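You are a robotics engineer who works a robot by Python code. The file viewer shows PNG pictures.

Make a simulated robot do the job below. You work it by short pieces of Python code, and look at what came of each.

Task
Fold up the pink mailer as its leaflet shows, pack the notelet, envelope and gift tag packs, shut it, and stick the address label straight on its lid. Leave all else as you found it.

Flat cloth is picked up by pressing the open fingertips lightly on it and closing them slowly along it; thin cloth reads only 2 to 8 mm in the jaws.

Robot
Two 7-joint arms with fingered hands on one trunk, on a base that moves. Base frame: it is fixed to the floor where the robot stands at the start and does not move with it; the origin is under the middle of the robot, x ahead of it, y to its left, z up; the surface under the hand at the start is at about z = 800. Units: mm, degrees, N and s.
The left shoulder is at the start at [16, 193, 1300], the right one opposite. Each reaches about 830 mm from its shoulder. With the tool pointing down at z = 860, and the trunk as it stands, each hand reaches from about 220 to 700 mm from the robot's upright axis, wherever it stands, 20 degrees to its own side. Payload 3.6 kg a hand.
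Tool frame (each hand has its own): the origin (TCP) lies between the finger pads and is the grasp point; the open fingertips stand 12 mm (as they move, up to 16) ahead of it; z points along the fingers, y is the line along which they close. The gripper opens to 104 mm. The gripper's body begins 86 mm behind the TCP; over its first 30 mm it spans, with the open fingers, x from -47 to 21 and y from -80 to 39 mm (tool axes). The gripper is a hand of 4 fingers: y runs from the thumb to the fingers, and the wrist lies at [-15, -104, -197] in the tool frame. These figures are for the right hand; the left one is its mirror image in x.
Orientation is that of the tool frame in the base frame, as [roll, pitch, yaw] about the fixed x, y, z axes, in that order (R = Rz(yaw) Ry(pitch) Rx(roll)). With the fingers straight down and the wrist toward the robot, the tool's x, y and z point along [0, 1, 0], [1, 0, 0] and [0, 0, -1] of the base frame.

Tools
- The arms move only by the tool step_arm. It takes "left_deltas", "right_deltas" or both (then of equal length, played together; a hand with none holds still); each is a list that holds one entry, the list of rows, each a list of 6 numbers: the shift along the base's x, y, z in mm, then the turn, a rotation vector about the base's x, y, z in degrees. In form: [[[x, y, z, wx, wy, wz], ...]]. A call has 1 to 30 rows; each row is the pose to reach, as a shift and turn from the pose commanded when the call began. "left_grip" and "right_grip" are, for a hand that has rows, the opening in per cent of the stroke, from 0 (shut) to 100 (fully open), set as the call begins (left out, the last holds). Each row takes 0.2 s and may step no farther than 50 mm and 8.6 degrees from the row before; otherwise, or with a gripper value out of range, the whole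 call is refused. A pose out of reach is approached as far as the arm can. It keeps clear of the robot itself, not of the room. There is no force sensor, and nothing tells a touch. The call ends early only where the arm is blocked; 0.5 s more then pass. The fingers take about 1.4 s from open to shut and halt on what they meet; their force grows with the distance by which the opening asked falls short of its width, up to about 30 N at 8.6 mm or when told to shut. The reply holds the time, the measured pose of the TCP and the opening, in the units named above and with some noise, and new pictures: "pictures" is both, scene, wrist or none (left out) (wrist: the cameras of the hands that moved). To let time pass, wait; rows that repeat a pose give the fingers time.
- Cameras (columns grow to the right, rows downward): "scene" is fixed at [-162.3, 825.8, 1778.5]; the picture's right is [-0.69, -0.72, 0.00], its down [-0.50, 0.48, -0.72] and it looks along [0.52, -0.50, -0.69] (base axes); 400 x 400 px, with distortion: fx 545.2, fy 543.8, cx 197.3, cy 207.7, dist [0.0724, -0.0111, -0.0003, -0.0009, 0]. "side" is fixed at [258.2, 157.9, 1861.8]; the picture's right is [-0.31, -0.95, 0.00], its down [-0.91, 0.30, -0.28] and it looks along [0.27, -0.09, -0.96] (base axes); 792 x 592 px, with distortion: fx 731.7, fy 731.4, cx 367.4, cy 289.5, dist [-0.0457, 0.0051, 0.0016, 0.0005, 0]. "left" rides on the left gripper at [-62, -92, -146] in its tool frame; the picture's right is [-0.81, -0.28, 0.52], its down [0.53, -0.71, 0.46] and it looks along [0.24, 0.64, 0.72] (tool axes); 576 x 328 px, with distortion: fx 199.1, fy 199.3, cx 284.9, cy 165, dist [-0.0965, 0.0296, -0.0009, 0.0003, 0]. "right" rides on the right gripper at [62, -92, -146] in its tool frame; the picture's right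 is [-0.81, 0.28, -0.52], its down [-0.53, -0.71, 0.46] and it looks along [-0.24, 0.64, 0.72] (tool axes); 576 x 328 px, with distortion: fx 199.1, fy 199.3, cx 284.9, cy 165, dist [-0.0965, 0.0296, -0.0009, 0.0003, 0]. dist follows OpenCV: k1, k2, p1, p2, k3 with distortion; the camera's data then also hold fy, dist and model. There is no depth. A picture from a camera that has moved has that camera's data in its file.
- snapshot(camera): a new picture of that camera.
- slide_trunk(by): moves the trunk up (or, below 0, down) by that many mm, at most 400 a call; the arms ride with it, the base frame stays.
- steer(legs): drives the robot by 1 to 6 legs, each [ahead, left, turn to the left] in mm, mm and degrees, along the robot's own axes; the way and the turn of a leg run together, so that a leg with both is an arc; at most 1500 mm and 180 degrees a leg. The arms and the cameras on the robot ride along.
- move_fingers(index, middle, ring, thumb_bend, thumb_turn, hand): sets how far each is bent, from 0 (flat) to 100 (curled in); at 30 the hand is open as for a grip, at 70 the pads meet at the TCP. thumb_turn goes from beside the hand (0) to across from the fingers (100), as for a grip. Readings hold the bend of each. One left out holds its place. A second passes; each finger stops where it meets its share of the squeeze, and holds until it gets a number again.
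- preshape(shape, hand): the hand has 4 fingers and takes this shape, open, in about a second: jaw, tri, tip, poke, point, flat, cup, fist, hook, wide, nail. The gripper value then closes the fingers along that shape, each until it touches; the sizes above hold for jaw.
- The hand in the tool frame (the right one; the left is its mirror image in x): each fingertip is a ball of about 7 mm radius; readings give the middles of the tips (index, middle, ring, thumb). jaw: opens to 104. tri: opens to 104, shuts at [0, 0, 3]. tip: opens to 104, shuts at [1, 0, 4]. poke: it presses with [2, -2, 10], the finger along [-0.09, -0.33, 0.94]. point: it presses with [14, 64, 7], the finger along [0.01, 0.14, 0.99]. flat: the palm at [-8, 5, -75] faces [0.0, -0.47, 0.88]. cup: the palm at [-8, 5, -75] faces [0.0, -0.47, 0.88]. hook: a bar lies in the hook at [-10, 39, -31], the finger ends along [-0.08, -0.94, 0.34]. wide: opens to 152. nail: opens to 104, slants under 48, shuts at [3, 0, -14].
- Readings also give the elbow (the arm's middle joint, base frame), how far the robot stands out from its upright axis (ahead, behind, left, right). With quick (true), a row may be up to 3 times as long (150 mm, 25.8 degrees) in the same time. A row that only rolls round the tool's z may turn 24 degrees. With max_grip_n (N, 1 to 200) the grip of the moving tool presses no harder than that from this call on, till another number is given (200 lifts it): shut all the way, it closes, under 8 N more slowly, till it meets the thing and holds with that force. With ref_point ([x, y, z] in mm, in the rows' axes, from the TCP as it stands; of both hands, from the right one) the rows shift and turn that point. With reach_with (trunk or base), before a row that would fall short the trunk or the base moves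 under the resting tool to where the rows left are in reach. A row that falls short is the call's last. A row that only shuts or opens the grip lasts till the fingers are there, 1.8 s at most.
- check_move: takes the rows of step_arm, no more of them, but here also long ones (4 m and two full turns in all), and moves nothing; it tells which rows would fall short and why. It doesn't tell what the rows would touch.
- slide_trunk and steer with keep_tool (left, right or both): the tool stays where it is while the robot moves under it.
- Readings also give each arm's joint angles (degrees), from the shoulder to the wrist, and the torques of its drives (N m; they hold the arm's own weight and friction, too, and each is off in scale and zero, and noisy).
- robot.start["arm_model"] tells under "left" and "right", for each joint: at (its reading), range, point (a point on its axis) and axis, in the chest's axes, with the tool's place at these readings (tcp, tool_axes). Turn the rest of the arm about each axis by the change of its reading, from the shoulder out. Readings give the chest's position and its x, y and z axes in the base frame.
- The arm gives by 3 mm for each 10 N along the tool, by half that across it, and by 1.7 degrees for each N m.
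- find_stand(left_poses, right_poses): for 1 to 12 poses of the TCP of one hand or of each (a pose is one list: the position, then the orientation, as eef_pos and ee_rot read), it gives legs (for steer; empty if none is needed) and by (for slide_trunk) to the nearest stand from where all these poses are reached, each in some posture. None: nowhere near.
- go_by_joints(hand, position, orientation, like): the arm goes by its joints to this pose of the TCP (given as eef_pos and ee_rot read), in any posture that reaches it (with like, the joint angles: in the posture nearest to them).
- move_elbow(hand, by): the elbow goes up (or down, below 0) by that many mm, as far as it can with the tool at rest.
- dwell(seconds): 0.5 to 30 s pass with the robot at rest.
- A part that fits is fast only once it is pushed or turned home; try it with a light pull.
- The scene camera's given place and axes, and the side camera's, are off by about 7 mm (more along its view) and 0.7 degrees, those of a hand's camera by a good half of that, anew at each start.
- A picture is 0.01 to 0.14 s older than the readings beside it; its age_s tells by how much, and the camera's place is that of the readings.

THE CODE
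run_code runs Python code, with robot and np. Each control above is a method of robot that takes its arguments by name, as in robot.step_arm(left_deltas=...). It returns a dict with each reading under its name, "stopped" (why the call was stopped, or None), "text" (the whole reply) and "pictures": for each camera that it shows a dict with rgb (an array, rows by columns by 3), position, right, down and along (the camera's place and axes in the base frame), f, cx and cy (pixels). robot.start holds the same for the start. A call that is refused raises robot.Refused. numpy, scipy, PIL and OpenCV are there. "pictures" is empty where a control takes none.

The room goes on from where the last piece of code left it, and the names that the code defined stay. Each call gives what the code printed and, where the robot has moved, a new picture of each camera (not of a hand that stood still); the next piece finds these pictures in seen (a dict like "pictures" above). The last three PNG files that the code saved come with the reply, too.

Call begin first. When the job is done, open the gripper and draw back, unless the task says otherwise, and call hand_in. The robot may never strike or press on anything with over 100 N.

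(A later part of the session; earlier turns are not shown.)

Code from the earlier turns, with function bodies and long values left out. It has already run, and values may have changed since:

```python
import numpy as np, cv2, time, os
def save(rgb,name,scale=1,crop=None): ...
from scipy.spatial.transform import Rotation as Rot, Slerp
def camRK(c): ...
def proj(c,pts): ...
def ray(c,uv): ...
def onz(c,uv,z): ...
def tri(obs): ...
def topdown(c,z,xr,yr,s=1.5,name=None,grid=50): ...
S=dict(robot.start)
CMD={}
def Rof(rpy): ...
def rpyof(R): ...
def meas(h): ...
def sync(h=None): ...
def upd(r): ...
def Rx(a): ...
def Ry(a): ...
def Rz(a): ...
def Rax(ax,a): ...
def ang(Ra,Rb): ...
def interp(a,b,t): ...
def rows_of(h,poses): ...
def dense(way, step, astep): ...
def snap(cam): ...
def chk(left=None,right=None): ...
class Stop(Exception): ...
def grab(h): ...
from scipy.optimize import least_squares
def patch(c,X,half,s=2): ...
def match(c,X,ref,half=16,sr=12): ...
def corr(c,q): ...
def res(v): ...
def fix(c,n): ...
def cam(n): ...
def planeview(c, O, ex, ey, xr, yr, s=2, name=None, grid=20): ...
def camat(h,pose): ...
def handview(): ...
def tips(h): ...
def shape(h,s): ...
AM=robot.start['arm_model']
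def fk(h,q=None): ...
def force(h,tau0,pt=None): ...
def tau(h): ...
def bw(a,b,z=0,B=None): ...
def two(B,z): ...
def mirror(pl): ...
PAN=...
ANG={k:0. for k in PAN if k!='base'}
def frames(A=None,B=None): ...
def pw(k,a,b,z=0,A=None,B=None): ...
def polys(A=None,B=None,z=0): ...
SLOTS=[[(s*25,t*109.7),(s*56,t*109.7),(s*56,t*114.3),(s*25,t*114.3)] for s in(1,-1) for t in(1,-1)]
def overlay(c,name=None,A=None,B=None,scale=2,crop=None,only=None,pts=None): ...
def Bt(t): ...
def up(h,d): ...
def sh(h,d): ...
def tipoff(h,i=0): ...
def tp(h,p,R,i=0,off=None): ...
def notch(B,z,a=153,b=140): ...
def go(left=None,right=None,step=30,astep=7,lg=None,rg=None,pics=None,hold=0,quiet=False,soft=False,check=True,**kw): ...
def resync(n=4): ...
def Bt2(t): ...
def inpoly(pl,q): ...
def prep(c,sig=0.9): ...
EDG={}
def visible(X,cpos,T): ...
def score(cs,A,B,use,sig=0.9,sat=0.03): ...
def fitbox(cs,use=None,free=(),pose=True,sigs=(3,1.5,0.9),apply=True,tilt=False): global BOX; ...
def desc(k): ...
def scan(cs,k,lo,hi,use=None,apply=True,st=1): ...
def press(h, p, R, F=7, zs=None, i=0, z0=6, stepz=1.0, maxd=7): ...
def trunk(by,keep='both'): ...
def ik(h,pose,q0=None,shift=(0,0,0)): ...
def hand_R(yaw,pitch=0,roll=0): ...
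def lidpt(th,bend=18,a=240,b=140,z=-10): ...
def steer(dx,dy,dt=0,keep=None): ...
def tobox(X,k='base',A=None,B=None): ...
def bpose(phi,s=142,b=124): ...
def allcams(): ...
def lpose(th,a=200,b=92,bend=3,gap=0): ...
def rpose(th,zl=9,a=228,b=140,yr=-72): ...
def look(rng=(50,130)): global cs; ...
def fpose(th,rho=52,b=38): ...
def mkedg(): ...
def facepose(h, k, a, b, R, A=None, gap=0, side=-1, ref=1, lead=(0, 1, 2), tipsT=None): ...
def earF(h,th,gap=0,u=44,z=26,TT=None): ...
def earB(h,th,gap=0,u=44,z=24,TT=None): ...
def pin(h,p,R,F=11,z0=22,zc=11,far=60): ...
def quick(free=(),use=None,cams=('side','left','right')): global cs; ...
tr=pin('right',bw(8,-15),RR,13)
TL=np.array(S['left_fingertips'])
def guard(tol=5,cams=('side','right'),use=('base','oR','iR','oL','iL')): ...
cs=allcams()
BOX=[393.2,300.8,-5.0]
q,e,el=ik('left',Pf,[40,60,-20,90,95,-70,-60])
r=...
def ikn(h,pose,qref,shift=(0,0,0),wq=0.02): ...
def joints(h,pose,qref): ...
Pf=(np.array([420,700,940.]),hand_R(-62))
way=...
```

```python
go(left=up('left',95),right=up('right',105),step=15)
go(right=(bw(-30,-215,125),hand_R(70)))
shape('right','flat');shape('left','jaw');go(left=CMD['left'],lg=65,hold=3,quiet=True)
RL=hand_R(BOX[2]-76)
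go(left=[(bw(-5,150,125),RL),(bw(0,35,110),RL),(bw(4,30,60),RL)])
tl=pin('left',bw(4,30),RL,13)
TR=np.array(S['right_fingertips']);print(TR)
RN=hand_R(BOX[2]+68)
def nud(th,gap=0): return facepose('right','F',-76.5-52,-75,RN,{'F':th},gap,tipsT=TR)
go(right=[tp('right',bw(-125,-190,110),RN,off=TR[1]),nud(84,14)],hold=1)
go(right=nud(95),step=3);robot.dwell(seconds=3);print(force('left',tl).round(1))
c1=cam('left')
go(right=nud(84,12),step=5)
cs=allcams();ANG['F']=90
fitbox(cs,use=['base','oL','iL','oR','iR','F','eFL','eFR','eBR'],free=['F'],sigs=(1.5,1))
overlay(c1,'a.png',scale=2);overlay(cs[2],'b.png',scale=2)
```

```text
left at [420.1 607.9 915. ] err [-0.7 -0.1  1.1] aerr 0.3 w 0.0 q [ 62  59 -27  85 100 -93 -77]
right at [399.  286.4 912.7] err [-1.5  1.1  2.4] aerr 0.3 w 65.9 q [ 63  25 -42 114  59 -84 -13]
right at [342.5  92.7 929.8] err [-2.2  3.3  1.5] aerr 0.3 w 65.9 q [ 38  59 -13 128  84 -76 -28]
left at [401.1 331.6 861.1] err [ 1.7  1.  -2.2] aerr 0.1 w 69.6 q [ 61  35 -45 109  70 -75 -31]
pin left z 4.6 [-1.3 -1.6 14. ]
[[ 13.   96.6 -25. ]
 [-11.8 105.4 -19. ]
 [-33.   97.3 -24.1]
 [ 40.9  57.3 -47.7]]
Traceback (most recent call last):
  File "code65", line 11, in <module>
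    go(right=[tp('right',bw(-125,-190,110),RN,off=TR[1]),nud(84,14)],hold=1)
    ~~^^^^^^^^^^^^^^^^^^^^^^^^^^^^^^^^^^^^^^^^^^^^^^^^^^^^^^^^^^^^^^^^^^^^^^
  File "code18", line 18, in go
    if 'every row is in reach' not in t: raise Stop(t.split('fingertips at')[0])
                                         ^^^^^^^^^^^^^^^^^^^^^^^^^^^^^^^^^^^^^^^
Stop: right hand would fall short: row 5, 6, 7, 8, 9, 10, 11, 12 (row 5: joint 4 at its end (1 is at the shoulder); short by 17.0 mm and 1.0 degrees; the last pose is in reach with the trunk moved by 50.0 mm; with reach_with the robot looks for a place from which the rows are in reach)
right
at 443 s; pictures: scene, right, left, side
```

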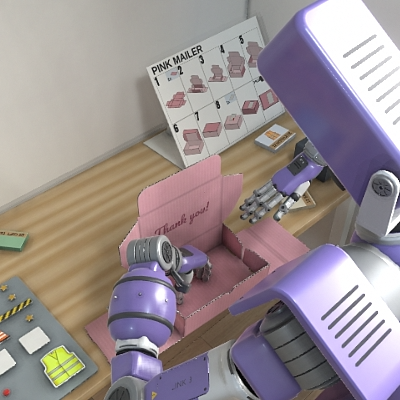

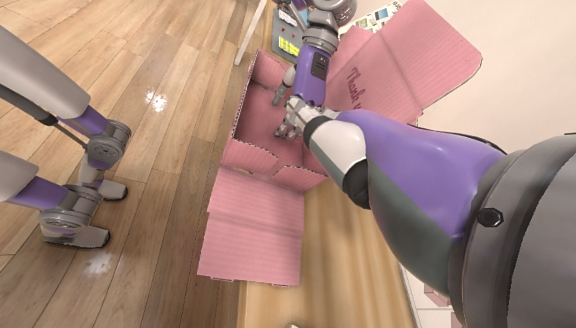

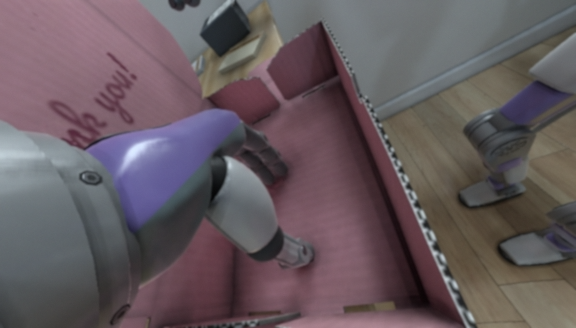

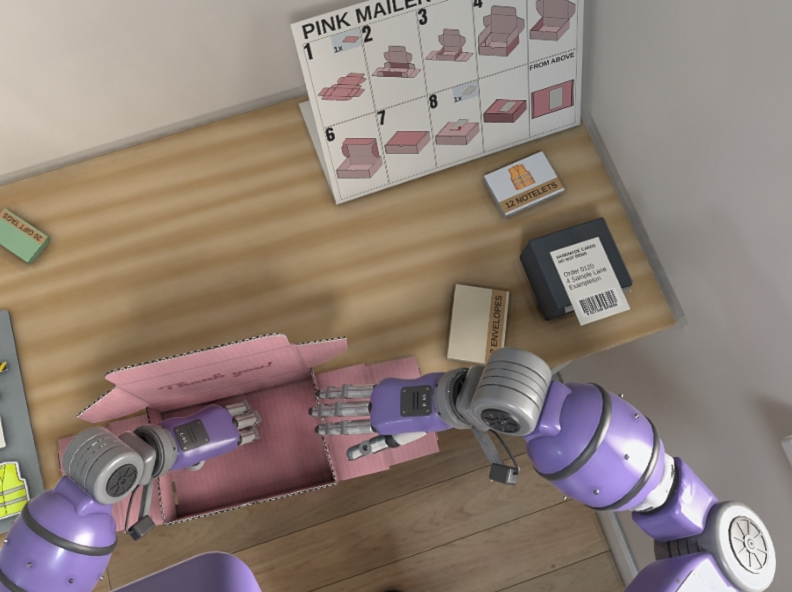

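```python
go(left=up('left',14),step=5,quiet=True)
steer(-70,10,keep='both')
tl=pin('left',bw(4,30),RL,13)
go(right=[tp('right',bw(-125,-190,90),RN,off=TR[1]),nud(84,14)],hold=1)
go(right=nud(95),step=3);robot.dwell(seconds=3);print(force('left',tl).round(1))
c1=cam('left')
go(right=nud(84,12),step=5)
cs=allcams();ANG['F']=90
fitbox(cs,use=['base','oL','iL','oR','iR','F','eFL','eFR','eBR'],free=['F'],sigs=(1.5,1))
overlay(c1,'a.png',scale=2);overlay(cs[2],'b.png',scale=2)
```

```text
base [-100.8, 290.8, 0.2] None
pin left z 3.0 [-0.6  0.9 13.1]
right at [207.  148.8 829.7] err [-0.3  0.8 -0.9] aerr 0.5 w 0.0 q [ 16  51 -17 137  56 -66 -19]
right at [230.3 146.6 837. ] err [-1.8  0.7  0. ] aerr 0.5 w 0.0 q [ 22  50 -18 134  59 -68 -20]
[-0.4  1.1 13. ]
right at [208.7 148.7 831.8] err [-0.6  0.9  1. ] aerr 0.3 w 0.0 q [ 16  51 -16 136  56 -66 -20]
fit [394.9 297.9  -4.2] {'F': 92.2} score 1014
at 460 s; pictures: scene, right, left, side, a.png, b.png
```

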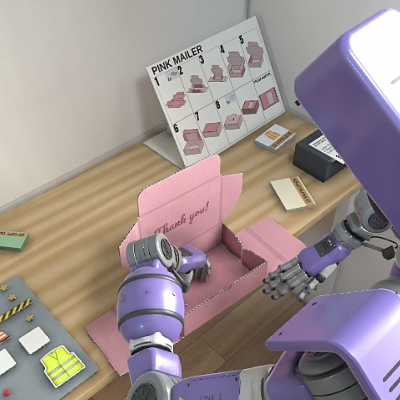

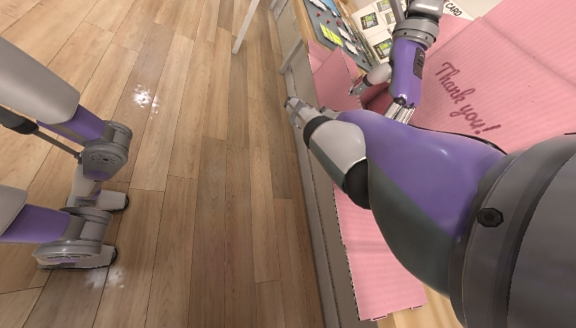

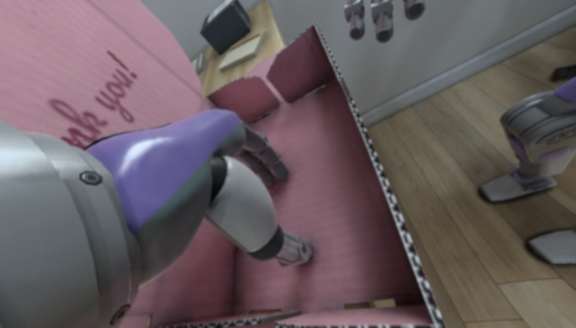

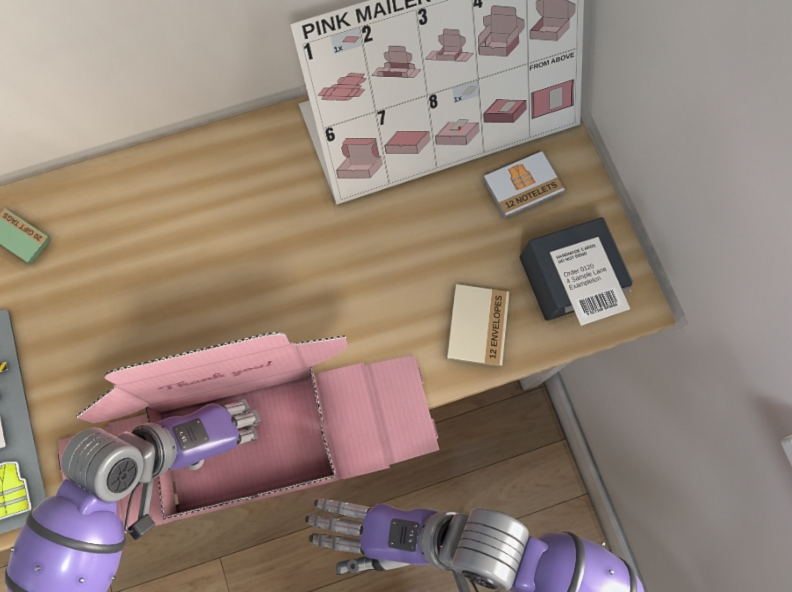

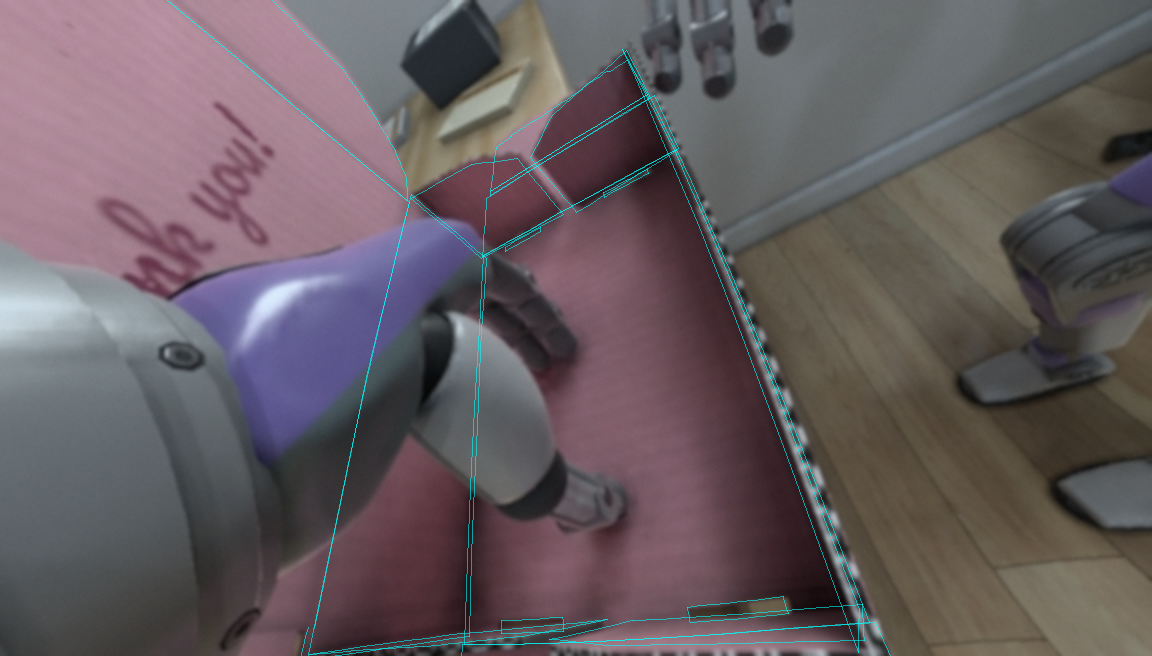

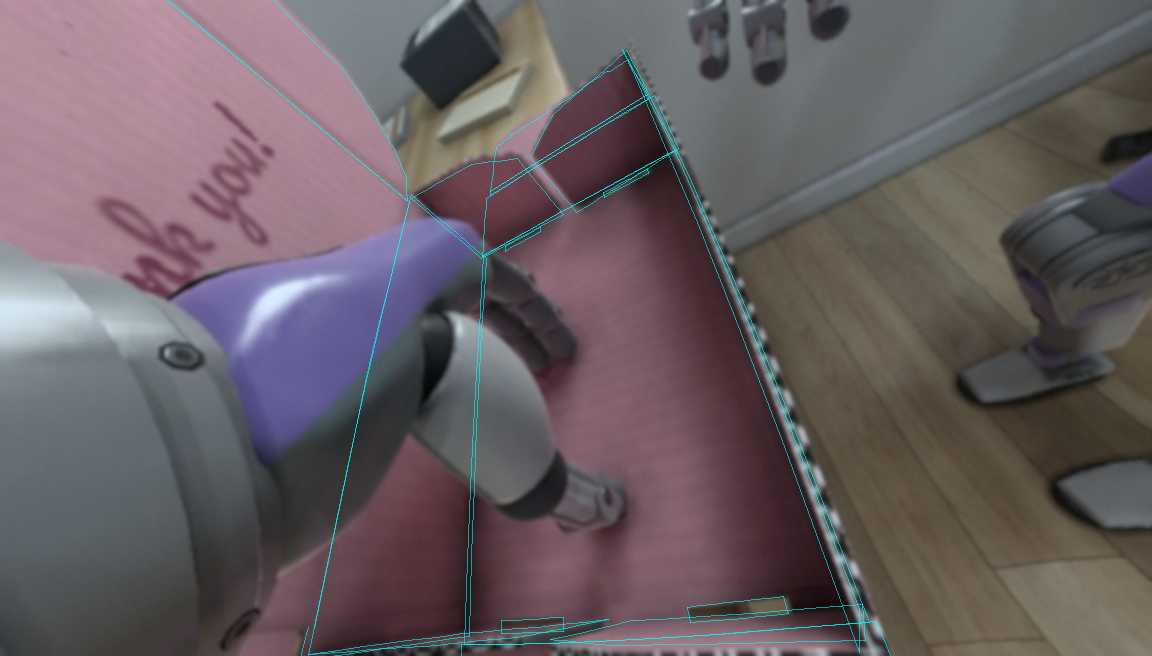

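```python
ANG['F']=91
fitbox([cs[0],cs[1],cs[3]],use=['base','oL','iL','oR','iR'],sigs=(1.5,1))
def flap(h,th,phi=0,d=48,a=-50,gap=0,yaw=72,pitch=8,TT=None):
    sd='L' if h=='left' else 'R';sg=1 if h=='left' else -1
    return facepose(h,'i'+sd,a,sg*(195.5+d),hand_R(BOX[2]-sg*yaw,pitch),{'o'+sd:th,'r'+sd:phi/2,'i'+sd:phi/2},gap,tipsT=TT)
R72=hand_R(BOX[2]+72,8)
go(right=[tp('right',bw(-135,-240,45),R72,off=TR[1]),tp('right',bw(-115,-300,-10),R72,off=TR[1]),tp('right',bw(-90,-295,-35),R72,off=TR[1]),flap('right',0,gap=22,TT=TR)],step=18)
print(tips('right').round())
for t0_,t1_ in((0,25),(25,70)):
    go(right=[flap('right',t,a=np.interp(t,[20,60],[-50,-15]),yaw=np.interp(t,[20,60],[72,85]),TT=TR) for t in np.linspace(t0_,t1_,6)],step=8)
    print(force('left',tl).round(1));ANG['oR']=t1_
    quick(['oR','iR'],use=['base','F','oL','iL','oR','iR','B'],cams=('side','left','scene'))
overlay(cs[1],'a.png',scale=2);overlay(cs[0],'b.png',scale=3,crop=(50,260,470,572))
```

```text
fit [393.9 300.1  -4.3] {} score 463
right at [276.  -26.9 732.2] err [-0.   1.6 -1. ] aerr 0.2 w 0.0 q [ 17  53  -7  89  98 -61 -82]
[[299.  63. 770.]
 [325.  63. 766.]
 [341.  47. 770.]
 [257.  35. 787.]]
right at [283.8 -23.1 812. ] err [0.4 0.4 1.3] aerr 0.4 w 0.0 q [ 16  60  -2  99 101 -64 -72]
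[-0.1  0.5 12.7]
fit [396.7 298.5  -4.5] {'oR': 22.5, 'iR': 9.9} score 828
right at [340.1  35.3 884.4] err [0.3 2.5 0.9] aerr 0.2 w 0.0 q [ 44  55 -16  98  98 -80 -65]
[ 0.1  0.4 12.3]
fit [396.9 297.9  -4.3] {'oR': 55.7, 'iR': 34.0} score 880
at 473 s; pictures: scene, right, side, a.png, b.png
```

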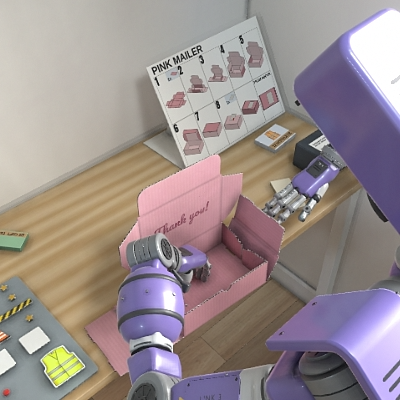

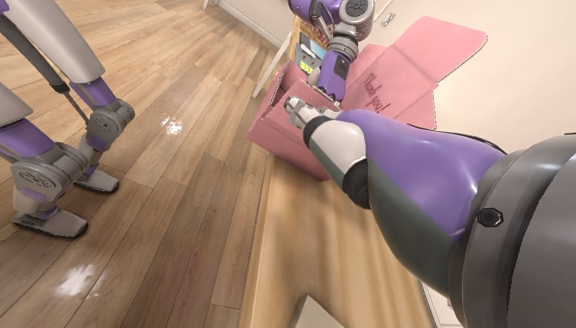

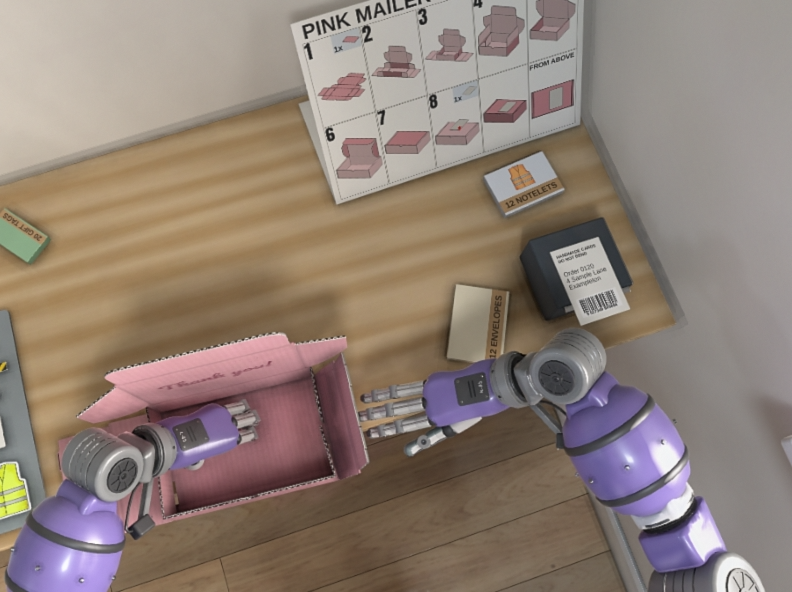

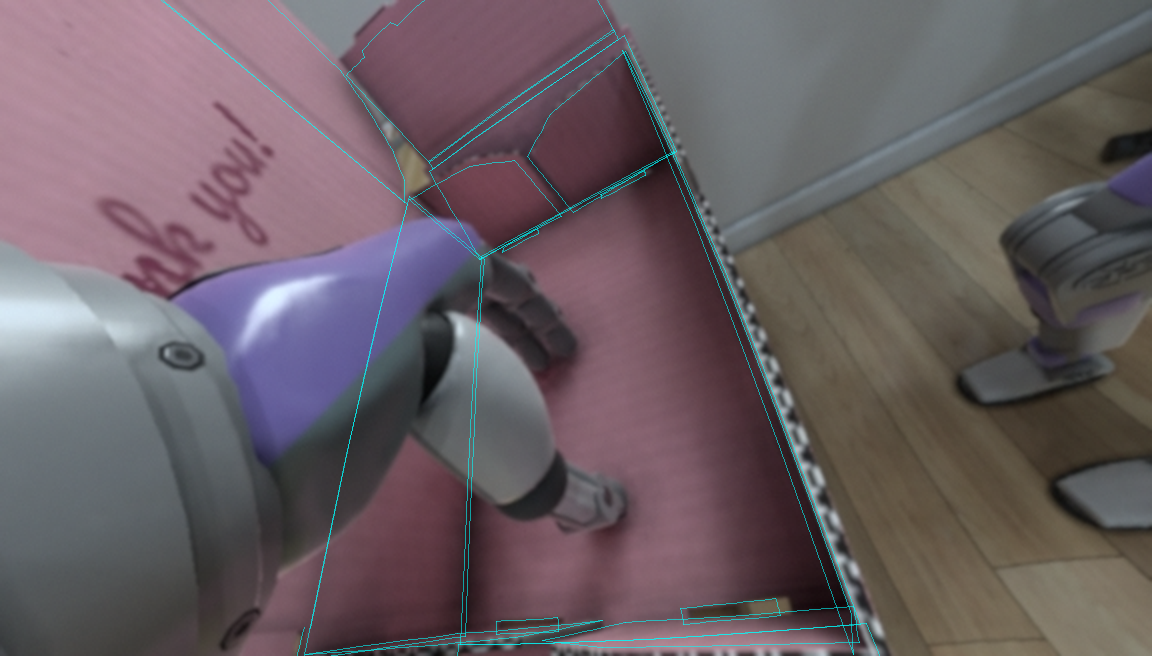

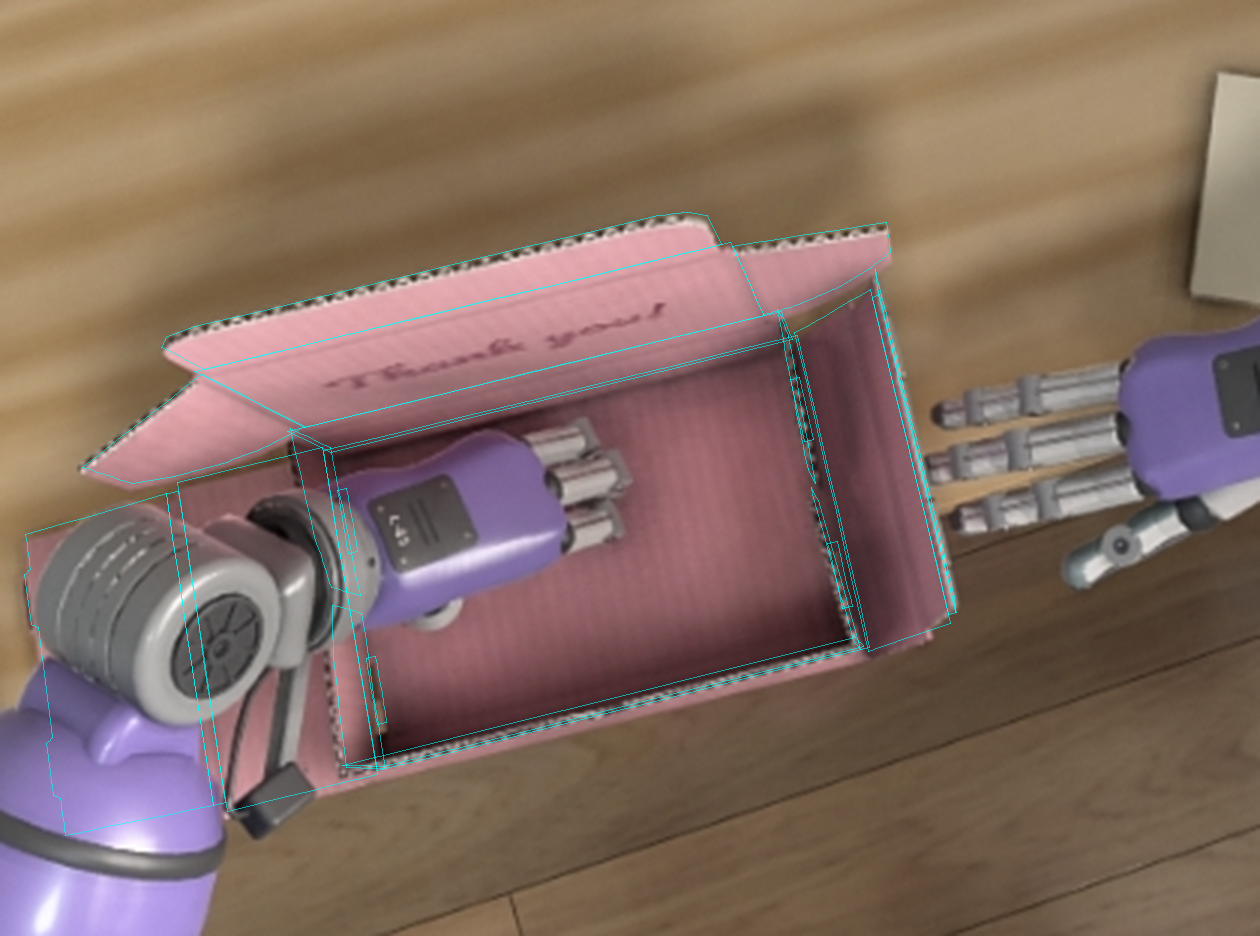

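```python
def mkedg():
  for k,(par,hp,ax,pl) in PAN.items():
    pts=[];tg=[]
    for poly,st in [(pl,4)]+([(s,2) for s in SLOTS] if k=='base' else []):
      for i in range(len(poly)):
        a,b=np.array(poly[i],float),np.array(poly[(i+1)%len(poly)],float);L=np.linalg.norm(b-a);n=max(1,int(L/st))
        for j in range(n): pts.append([*(a+(b-a)*(j+.5)/n),(0.2 if j%2 else -2.8) if (k!='base' or poly is not pl) else 0]);tg.append([*((b-a)/L),0])
    EDG[k]=(np.array(pts),np.array(tg))
mkedg()
BOX=[393.6,300,-4.6];ANG.update(oR=66,rR=4,iR=4)
fitbox(cs,use=['base','F','oL','iL','B','lid','T','wR','eFR','eBR','eFL'],free=['B','F'],sigs=(1,.7))
fitbox(cs,use=['oR','iR'],free=['oR','iR'],pose=False,sigs=(1.5,1))
def fl(th,phi,d=48): return flap('right',th,phi,d=d,a=-12,yaw=87,pitch=8,TT=TR)
go(right=[fl(75,5),fl(82,8),fl(88,10),fl(90,20),fl(90,35)],step=6);print(force('left',tl).round(1))
ANG.update(oR=89,rR=17,iR=17)
cs=allcams();fitbox(cs,use=['oR','iR','rR'],free=['oR','rR','iR'],pose=False,sigs=(2,1))
overlay(cs[2],'a.png',scale=2);overlay(cs[0],'b.png',scale=3,crop=(50,260,470,572));overlay(cs[3],'c.png',scale=4,crop=(180,20,460,220))
```

```text
fit [395.6 298.6  -4.3] {'B': 90.4, 'F': 91.8} score 1288
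fit [395.6 298.6  -4.3] {'oR': 56.7, 'iR': 27.6} score 272
right at [351.8 106.6 890.8] err [0.1 1.9 0.8] aerr 0.1 w 0.0 q [ 52  48 -23 101  91 -80 -56]
[ 0.   1.  12.3]
fit [395.6 298.6  -4.3] {'oR': 89.7, 'rR': 51.8, 'iR': -19.6} score 464
at 476 s; pictures: scene, right, side, a.png, b.png, c.png
```

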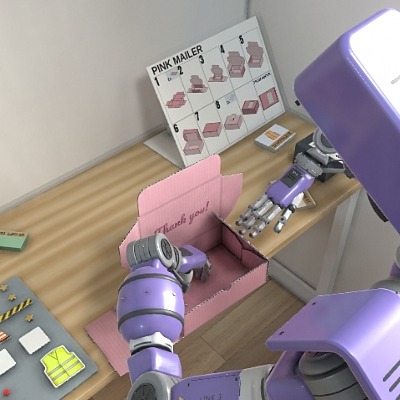

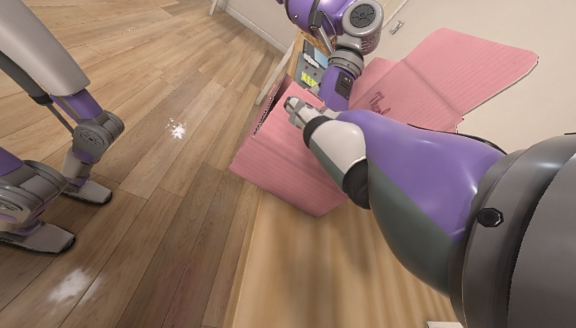

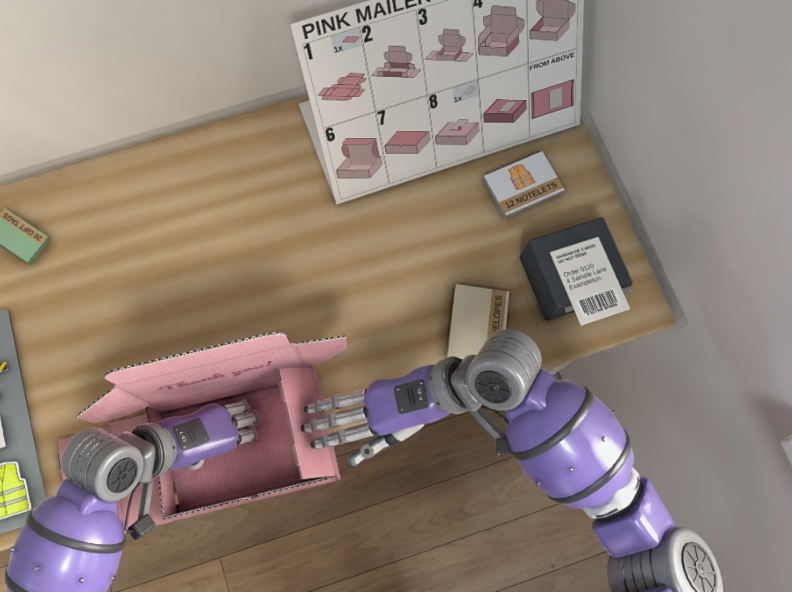

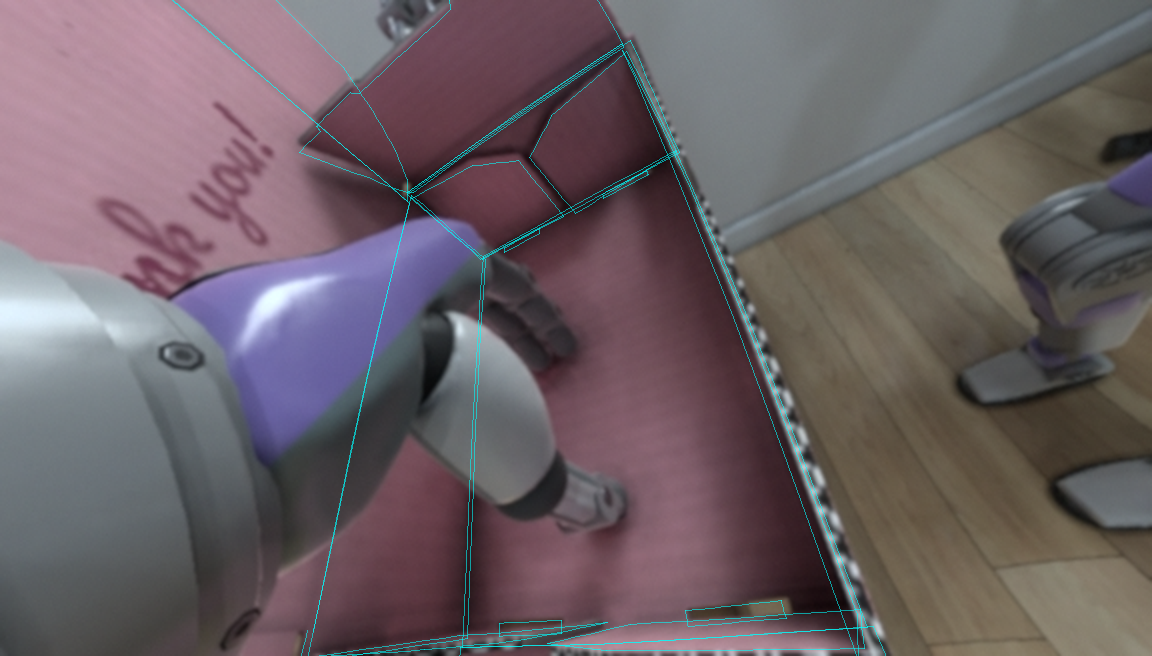

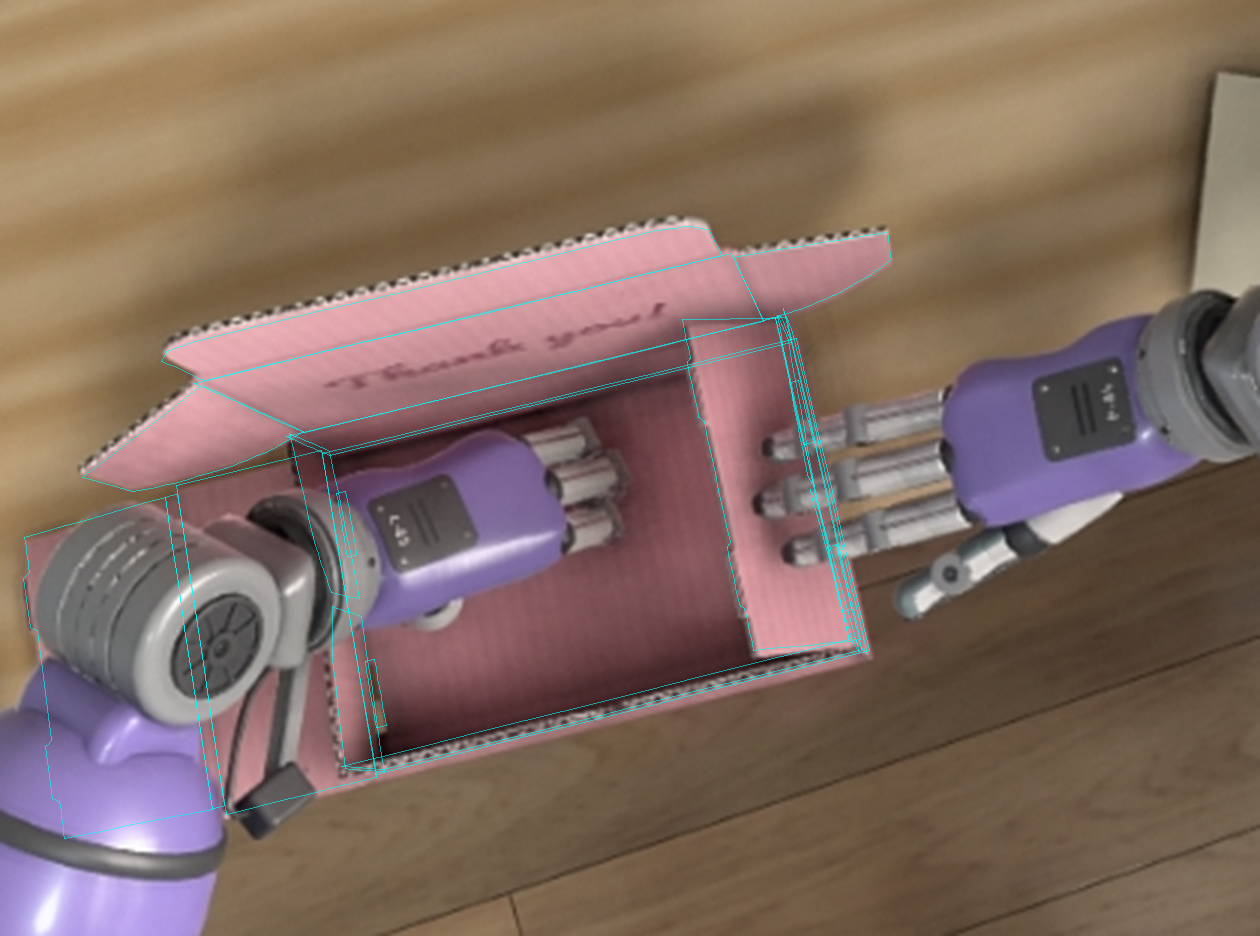

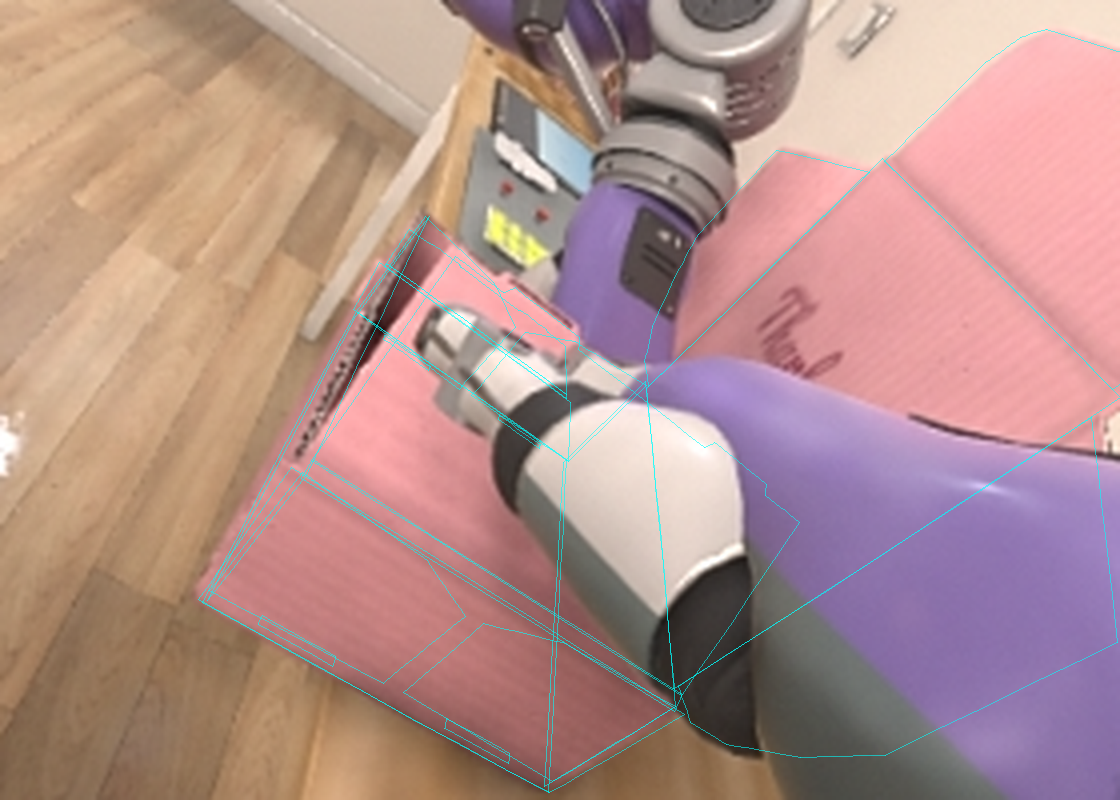

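```python
BOX=[394.3,299.3,-4.45]
def fl(th,phi,d=48,pitch=8): return flap('right',th,phi,d=d,a=-12,yaw=87,pitch=pitch,TT=TR)
go(right=[fl(90,50),fl(90,65,50,4),fl(90,80,52,0)],step=6);print(force('left',tl).round(1))
ANG.update(oR=89,rR=40,iR=40);c0=cam('left')
go(right=[fl(90,90,54,-3),fl(90,100,56,-8)],step=5);print(force('left',tl).round(1),S['right_fingertips'])
ANG.update(oR=89,rR=50,iR=50)
cs=allcams()
overlay(cs[2],'a.png',scale=4,crop=(170,0,430,200));overlay(cs[0],'b.png',scale=5,crop=(200,330,420,520));overlay(cs[3],'c.png',scale=4,crop=(180,20,460,260))
```

```text
right at [352.7 134.7 876.6] err [0.7 1.7 0. ] aerr 0.4 w 0.0 q [ 56  44 -30 104  81 -81 -48]
[-0.2  0.7 12.1]
right at [352.  142.1 872.3] err [-0.4  3.   0.3] aerr 0.4 w 0.0 q [ 61  41 -36 104  74 -86 -42]
[ 0.   1.  12.5] [[13.0, 96.6, -25.0], [-11.3, 105.8, -20.2], [-32.4, 97.4, -24.2], [40.9, 57.3, -47.7]]
at 479 s; pictures: scene, right, side, a.png, b.png, c.png
```

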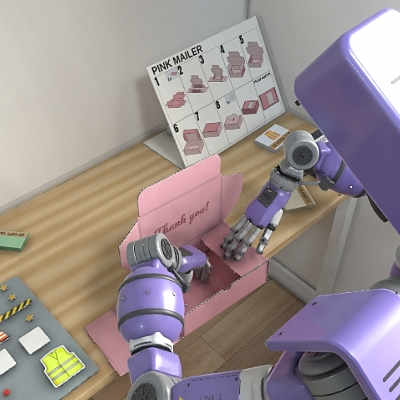

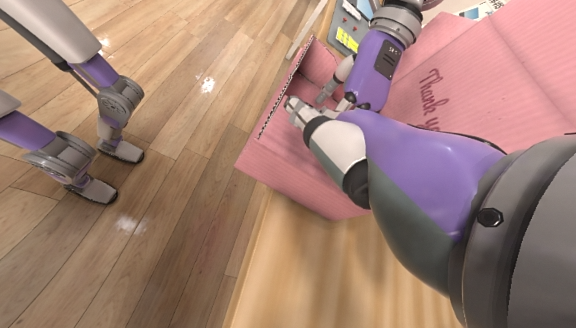

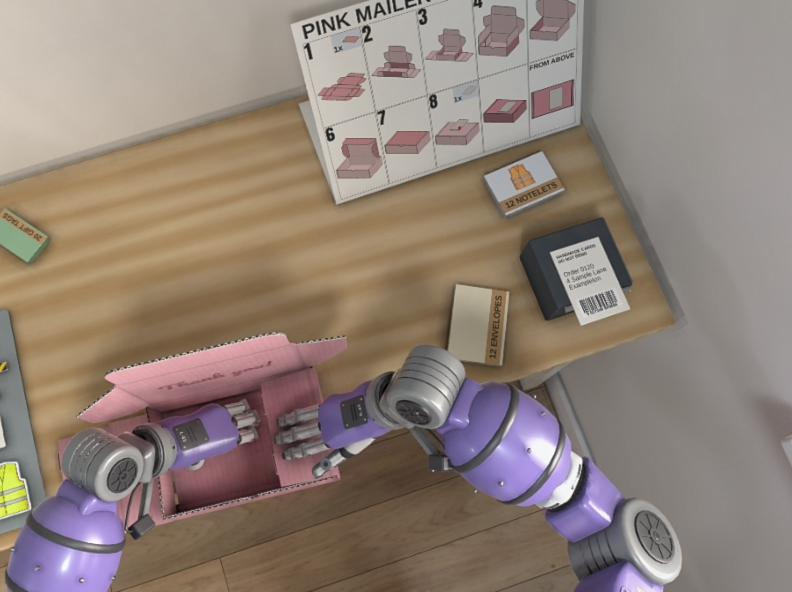

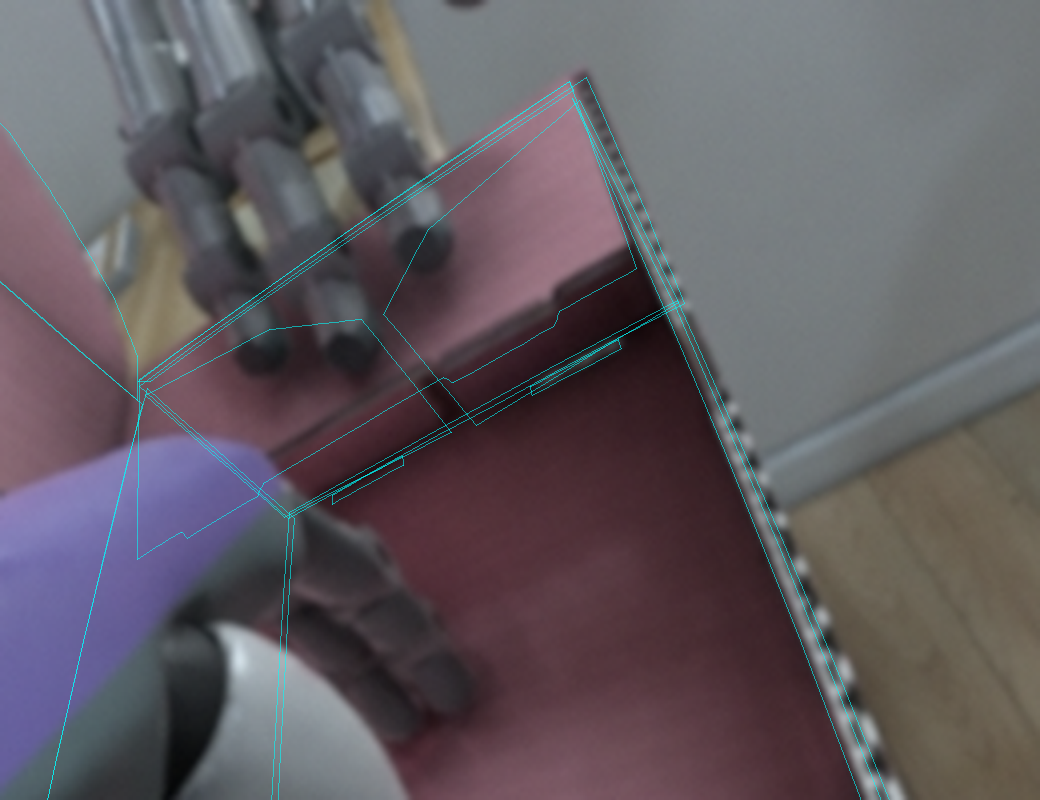

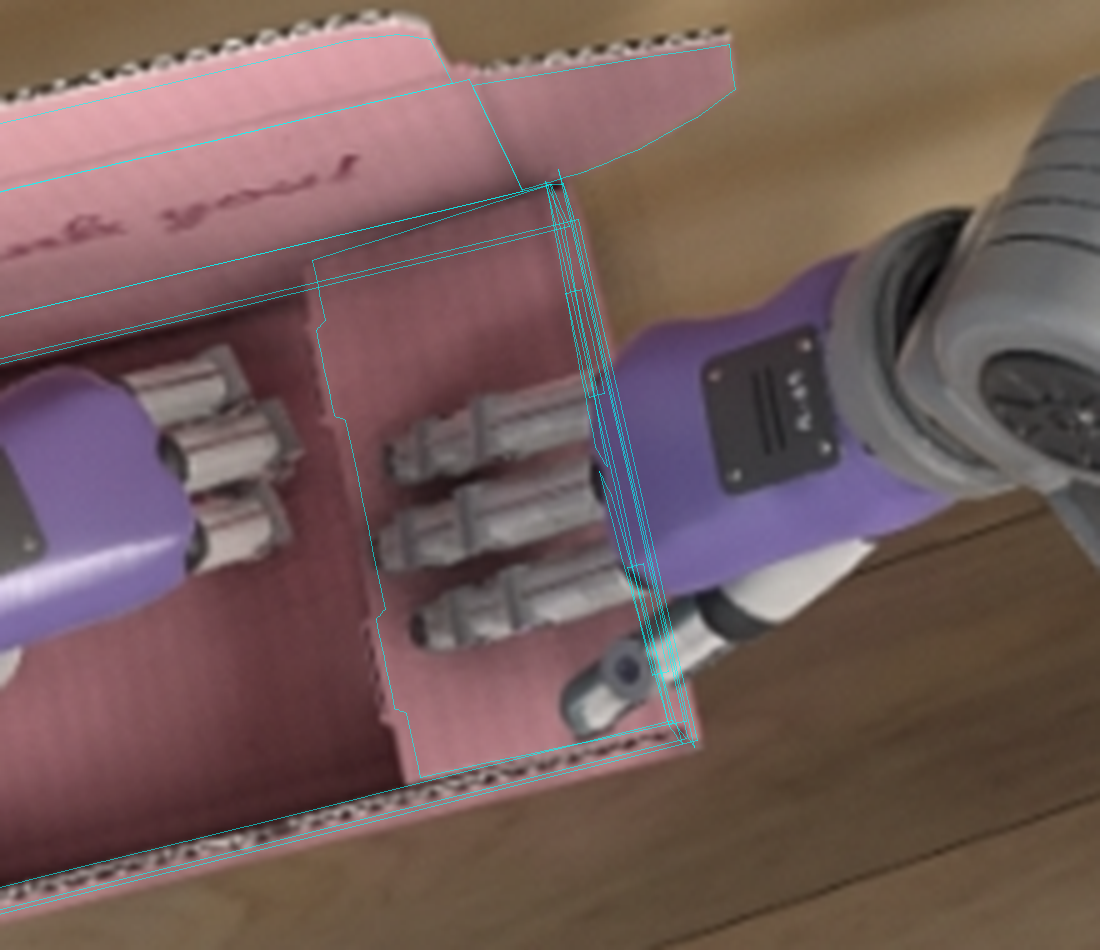

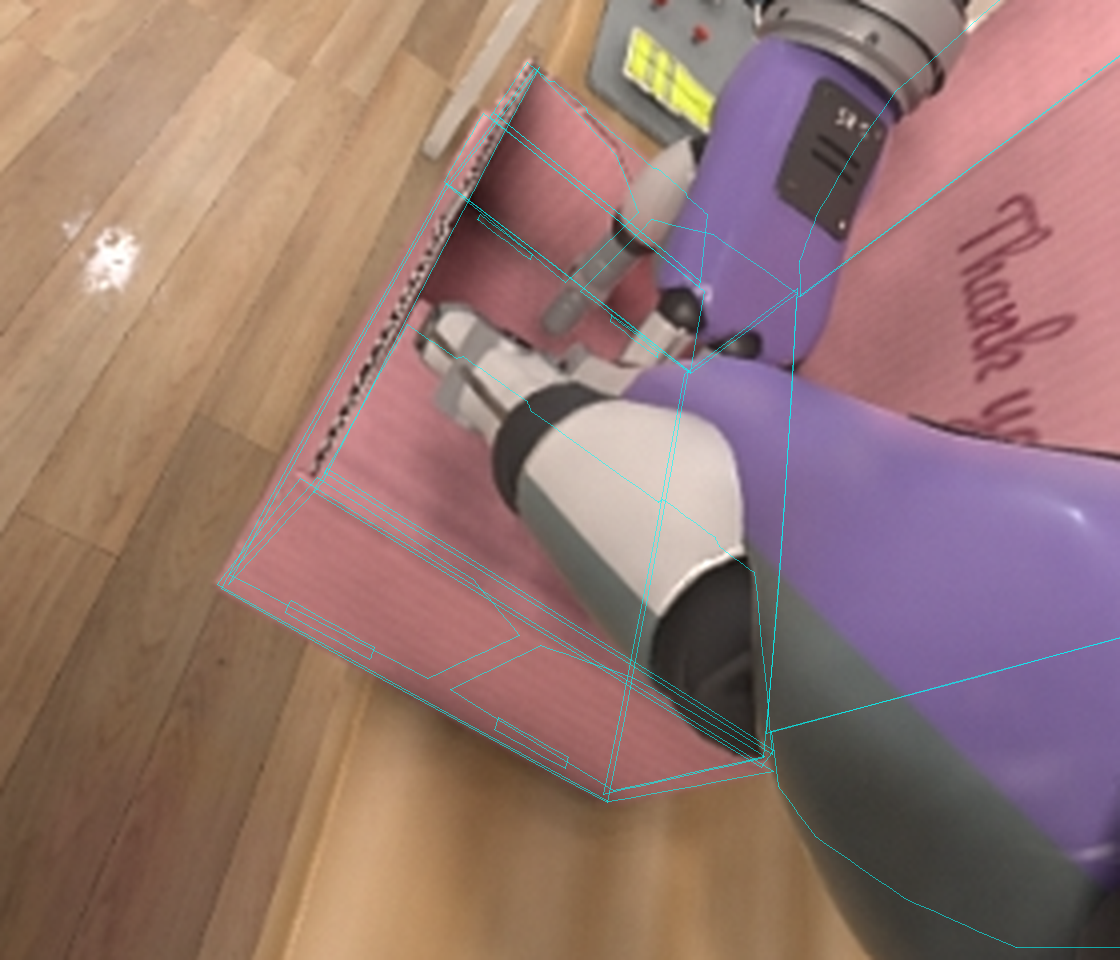

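```python
robot.dwell(seconds=2)
go(right=[fl(90,85,54,-3),fl(88,70,52,0),fl(82,60,50,4),fl(70,55),fl(58,50)],step=8)
go(right=sh('right',[-10,-60,40]))
shape('right','jaw');JT={}
for g in(100,80,60,45,30,15,8):
    go(right=CMD['right'],rg=g,hold=2,quiet=True);JT[g]=np.array(S['right_fingertips']);print(g,S['right_width'],S['right_fingertips'])
go(right=CMD['right'],rg=62,hold=3,quiet=True)
cs=allcams();ANG.update(oR=65,rR=30,iR=30)
best=max((score(cs,{'oR':o,'rR':p/2,'iR':p/2},BOX,['oR','iR'],1.5),o,p) for o in range(45,92,3) for p in range(20,100,5));print(best)
ANG.update(oR=best[1],rR=best[2]/2,iR=best[2]/2)
overlay(cs[2],'a.png',scale=4,crop=(170,0,430,200));overlay(cs[0],'b.png',scale=5,crop=(200,330,420,520));overlay(cs[3],'c.png',scale=2)
```

```text
right at [346.6  52.1 882.4] err [ 0.8  0.7 -1. ] aerr 0.2 w 0.0 q [ 48  53 -20  97  98 -80 -64]
right at [336.   -6.3 923.2] err [ 0.2  2.3 -0.2] aerr 0.2 w 0.0 q [ 47  60 -13  94 105 -86 -69]
100 103.4 [[6.2, 58.2, 2.6], [-9.7, 58.3, 4.5], [-28.7, 60.6, 0.9], [-0.8, -60.0, 1.7]]
80 83.8 [[5.2, 48.1, 4.5], [-11.0, 48.5, 3.9], [-28.2, 48.6, 0.5], [0.5, -48.1, 2.5]]
60 61.9 [[5.5, 37.1, 4.0], [-11.5, 38.0, 3.5], [-28.1, 39.3, 0.7], [-0.1, -39.4, 3.3]]
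45 47.2 [[6.1, 29.2, 4.4], [-10.9, 30.2, 4.0], [-29.2, 31.8, 1.1], [0.3, -31.5, 3.2]]
30 30.6 [[5.8, 21.9, 3.7], [-11.4, 22.6, 3.9], [-27.3, 23.0, 1.2], [0.4, -23.5, 3.2]]
15 15.3 [[6.1, 15.7, 4.2], [-11.4, 15.2, 4.3], [-28.7, 15.8, 1.0], [-0.3, -14.5, 2.9]]
8 8.0 [[4.7, 10.8, 4.0], [-11.6, 11.4, 4.0], [-27.7, 12.1, 1.2], [-1.1, -12.2, 3.5]]
(np.float64(348.2238926263119), 66, 55)
at 498 s; pictures: scene, right, side, a.png, b.png, c.png
```

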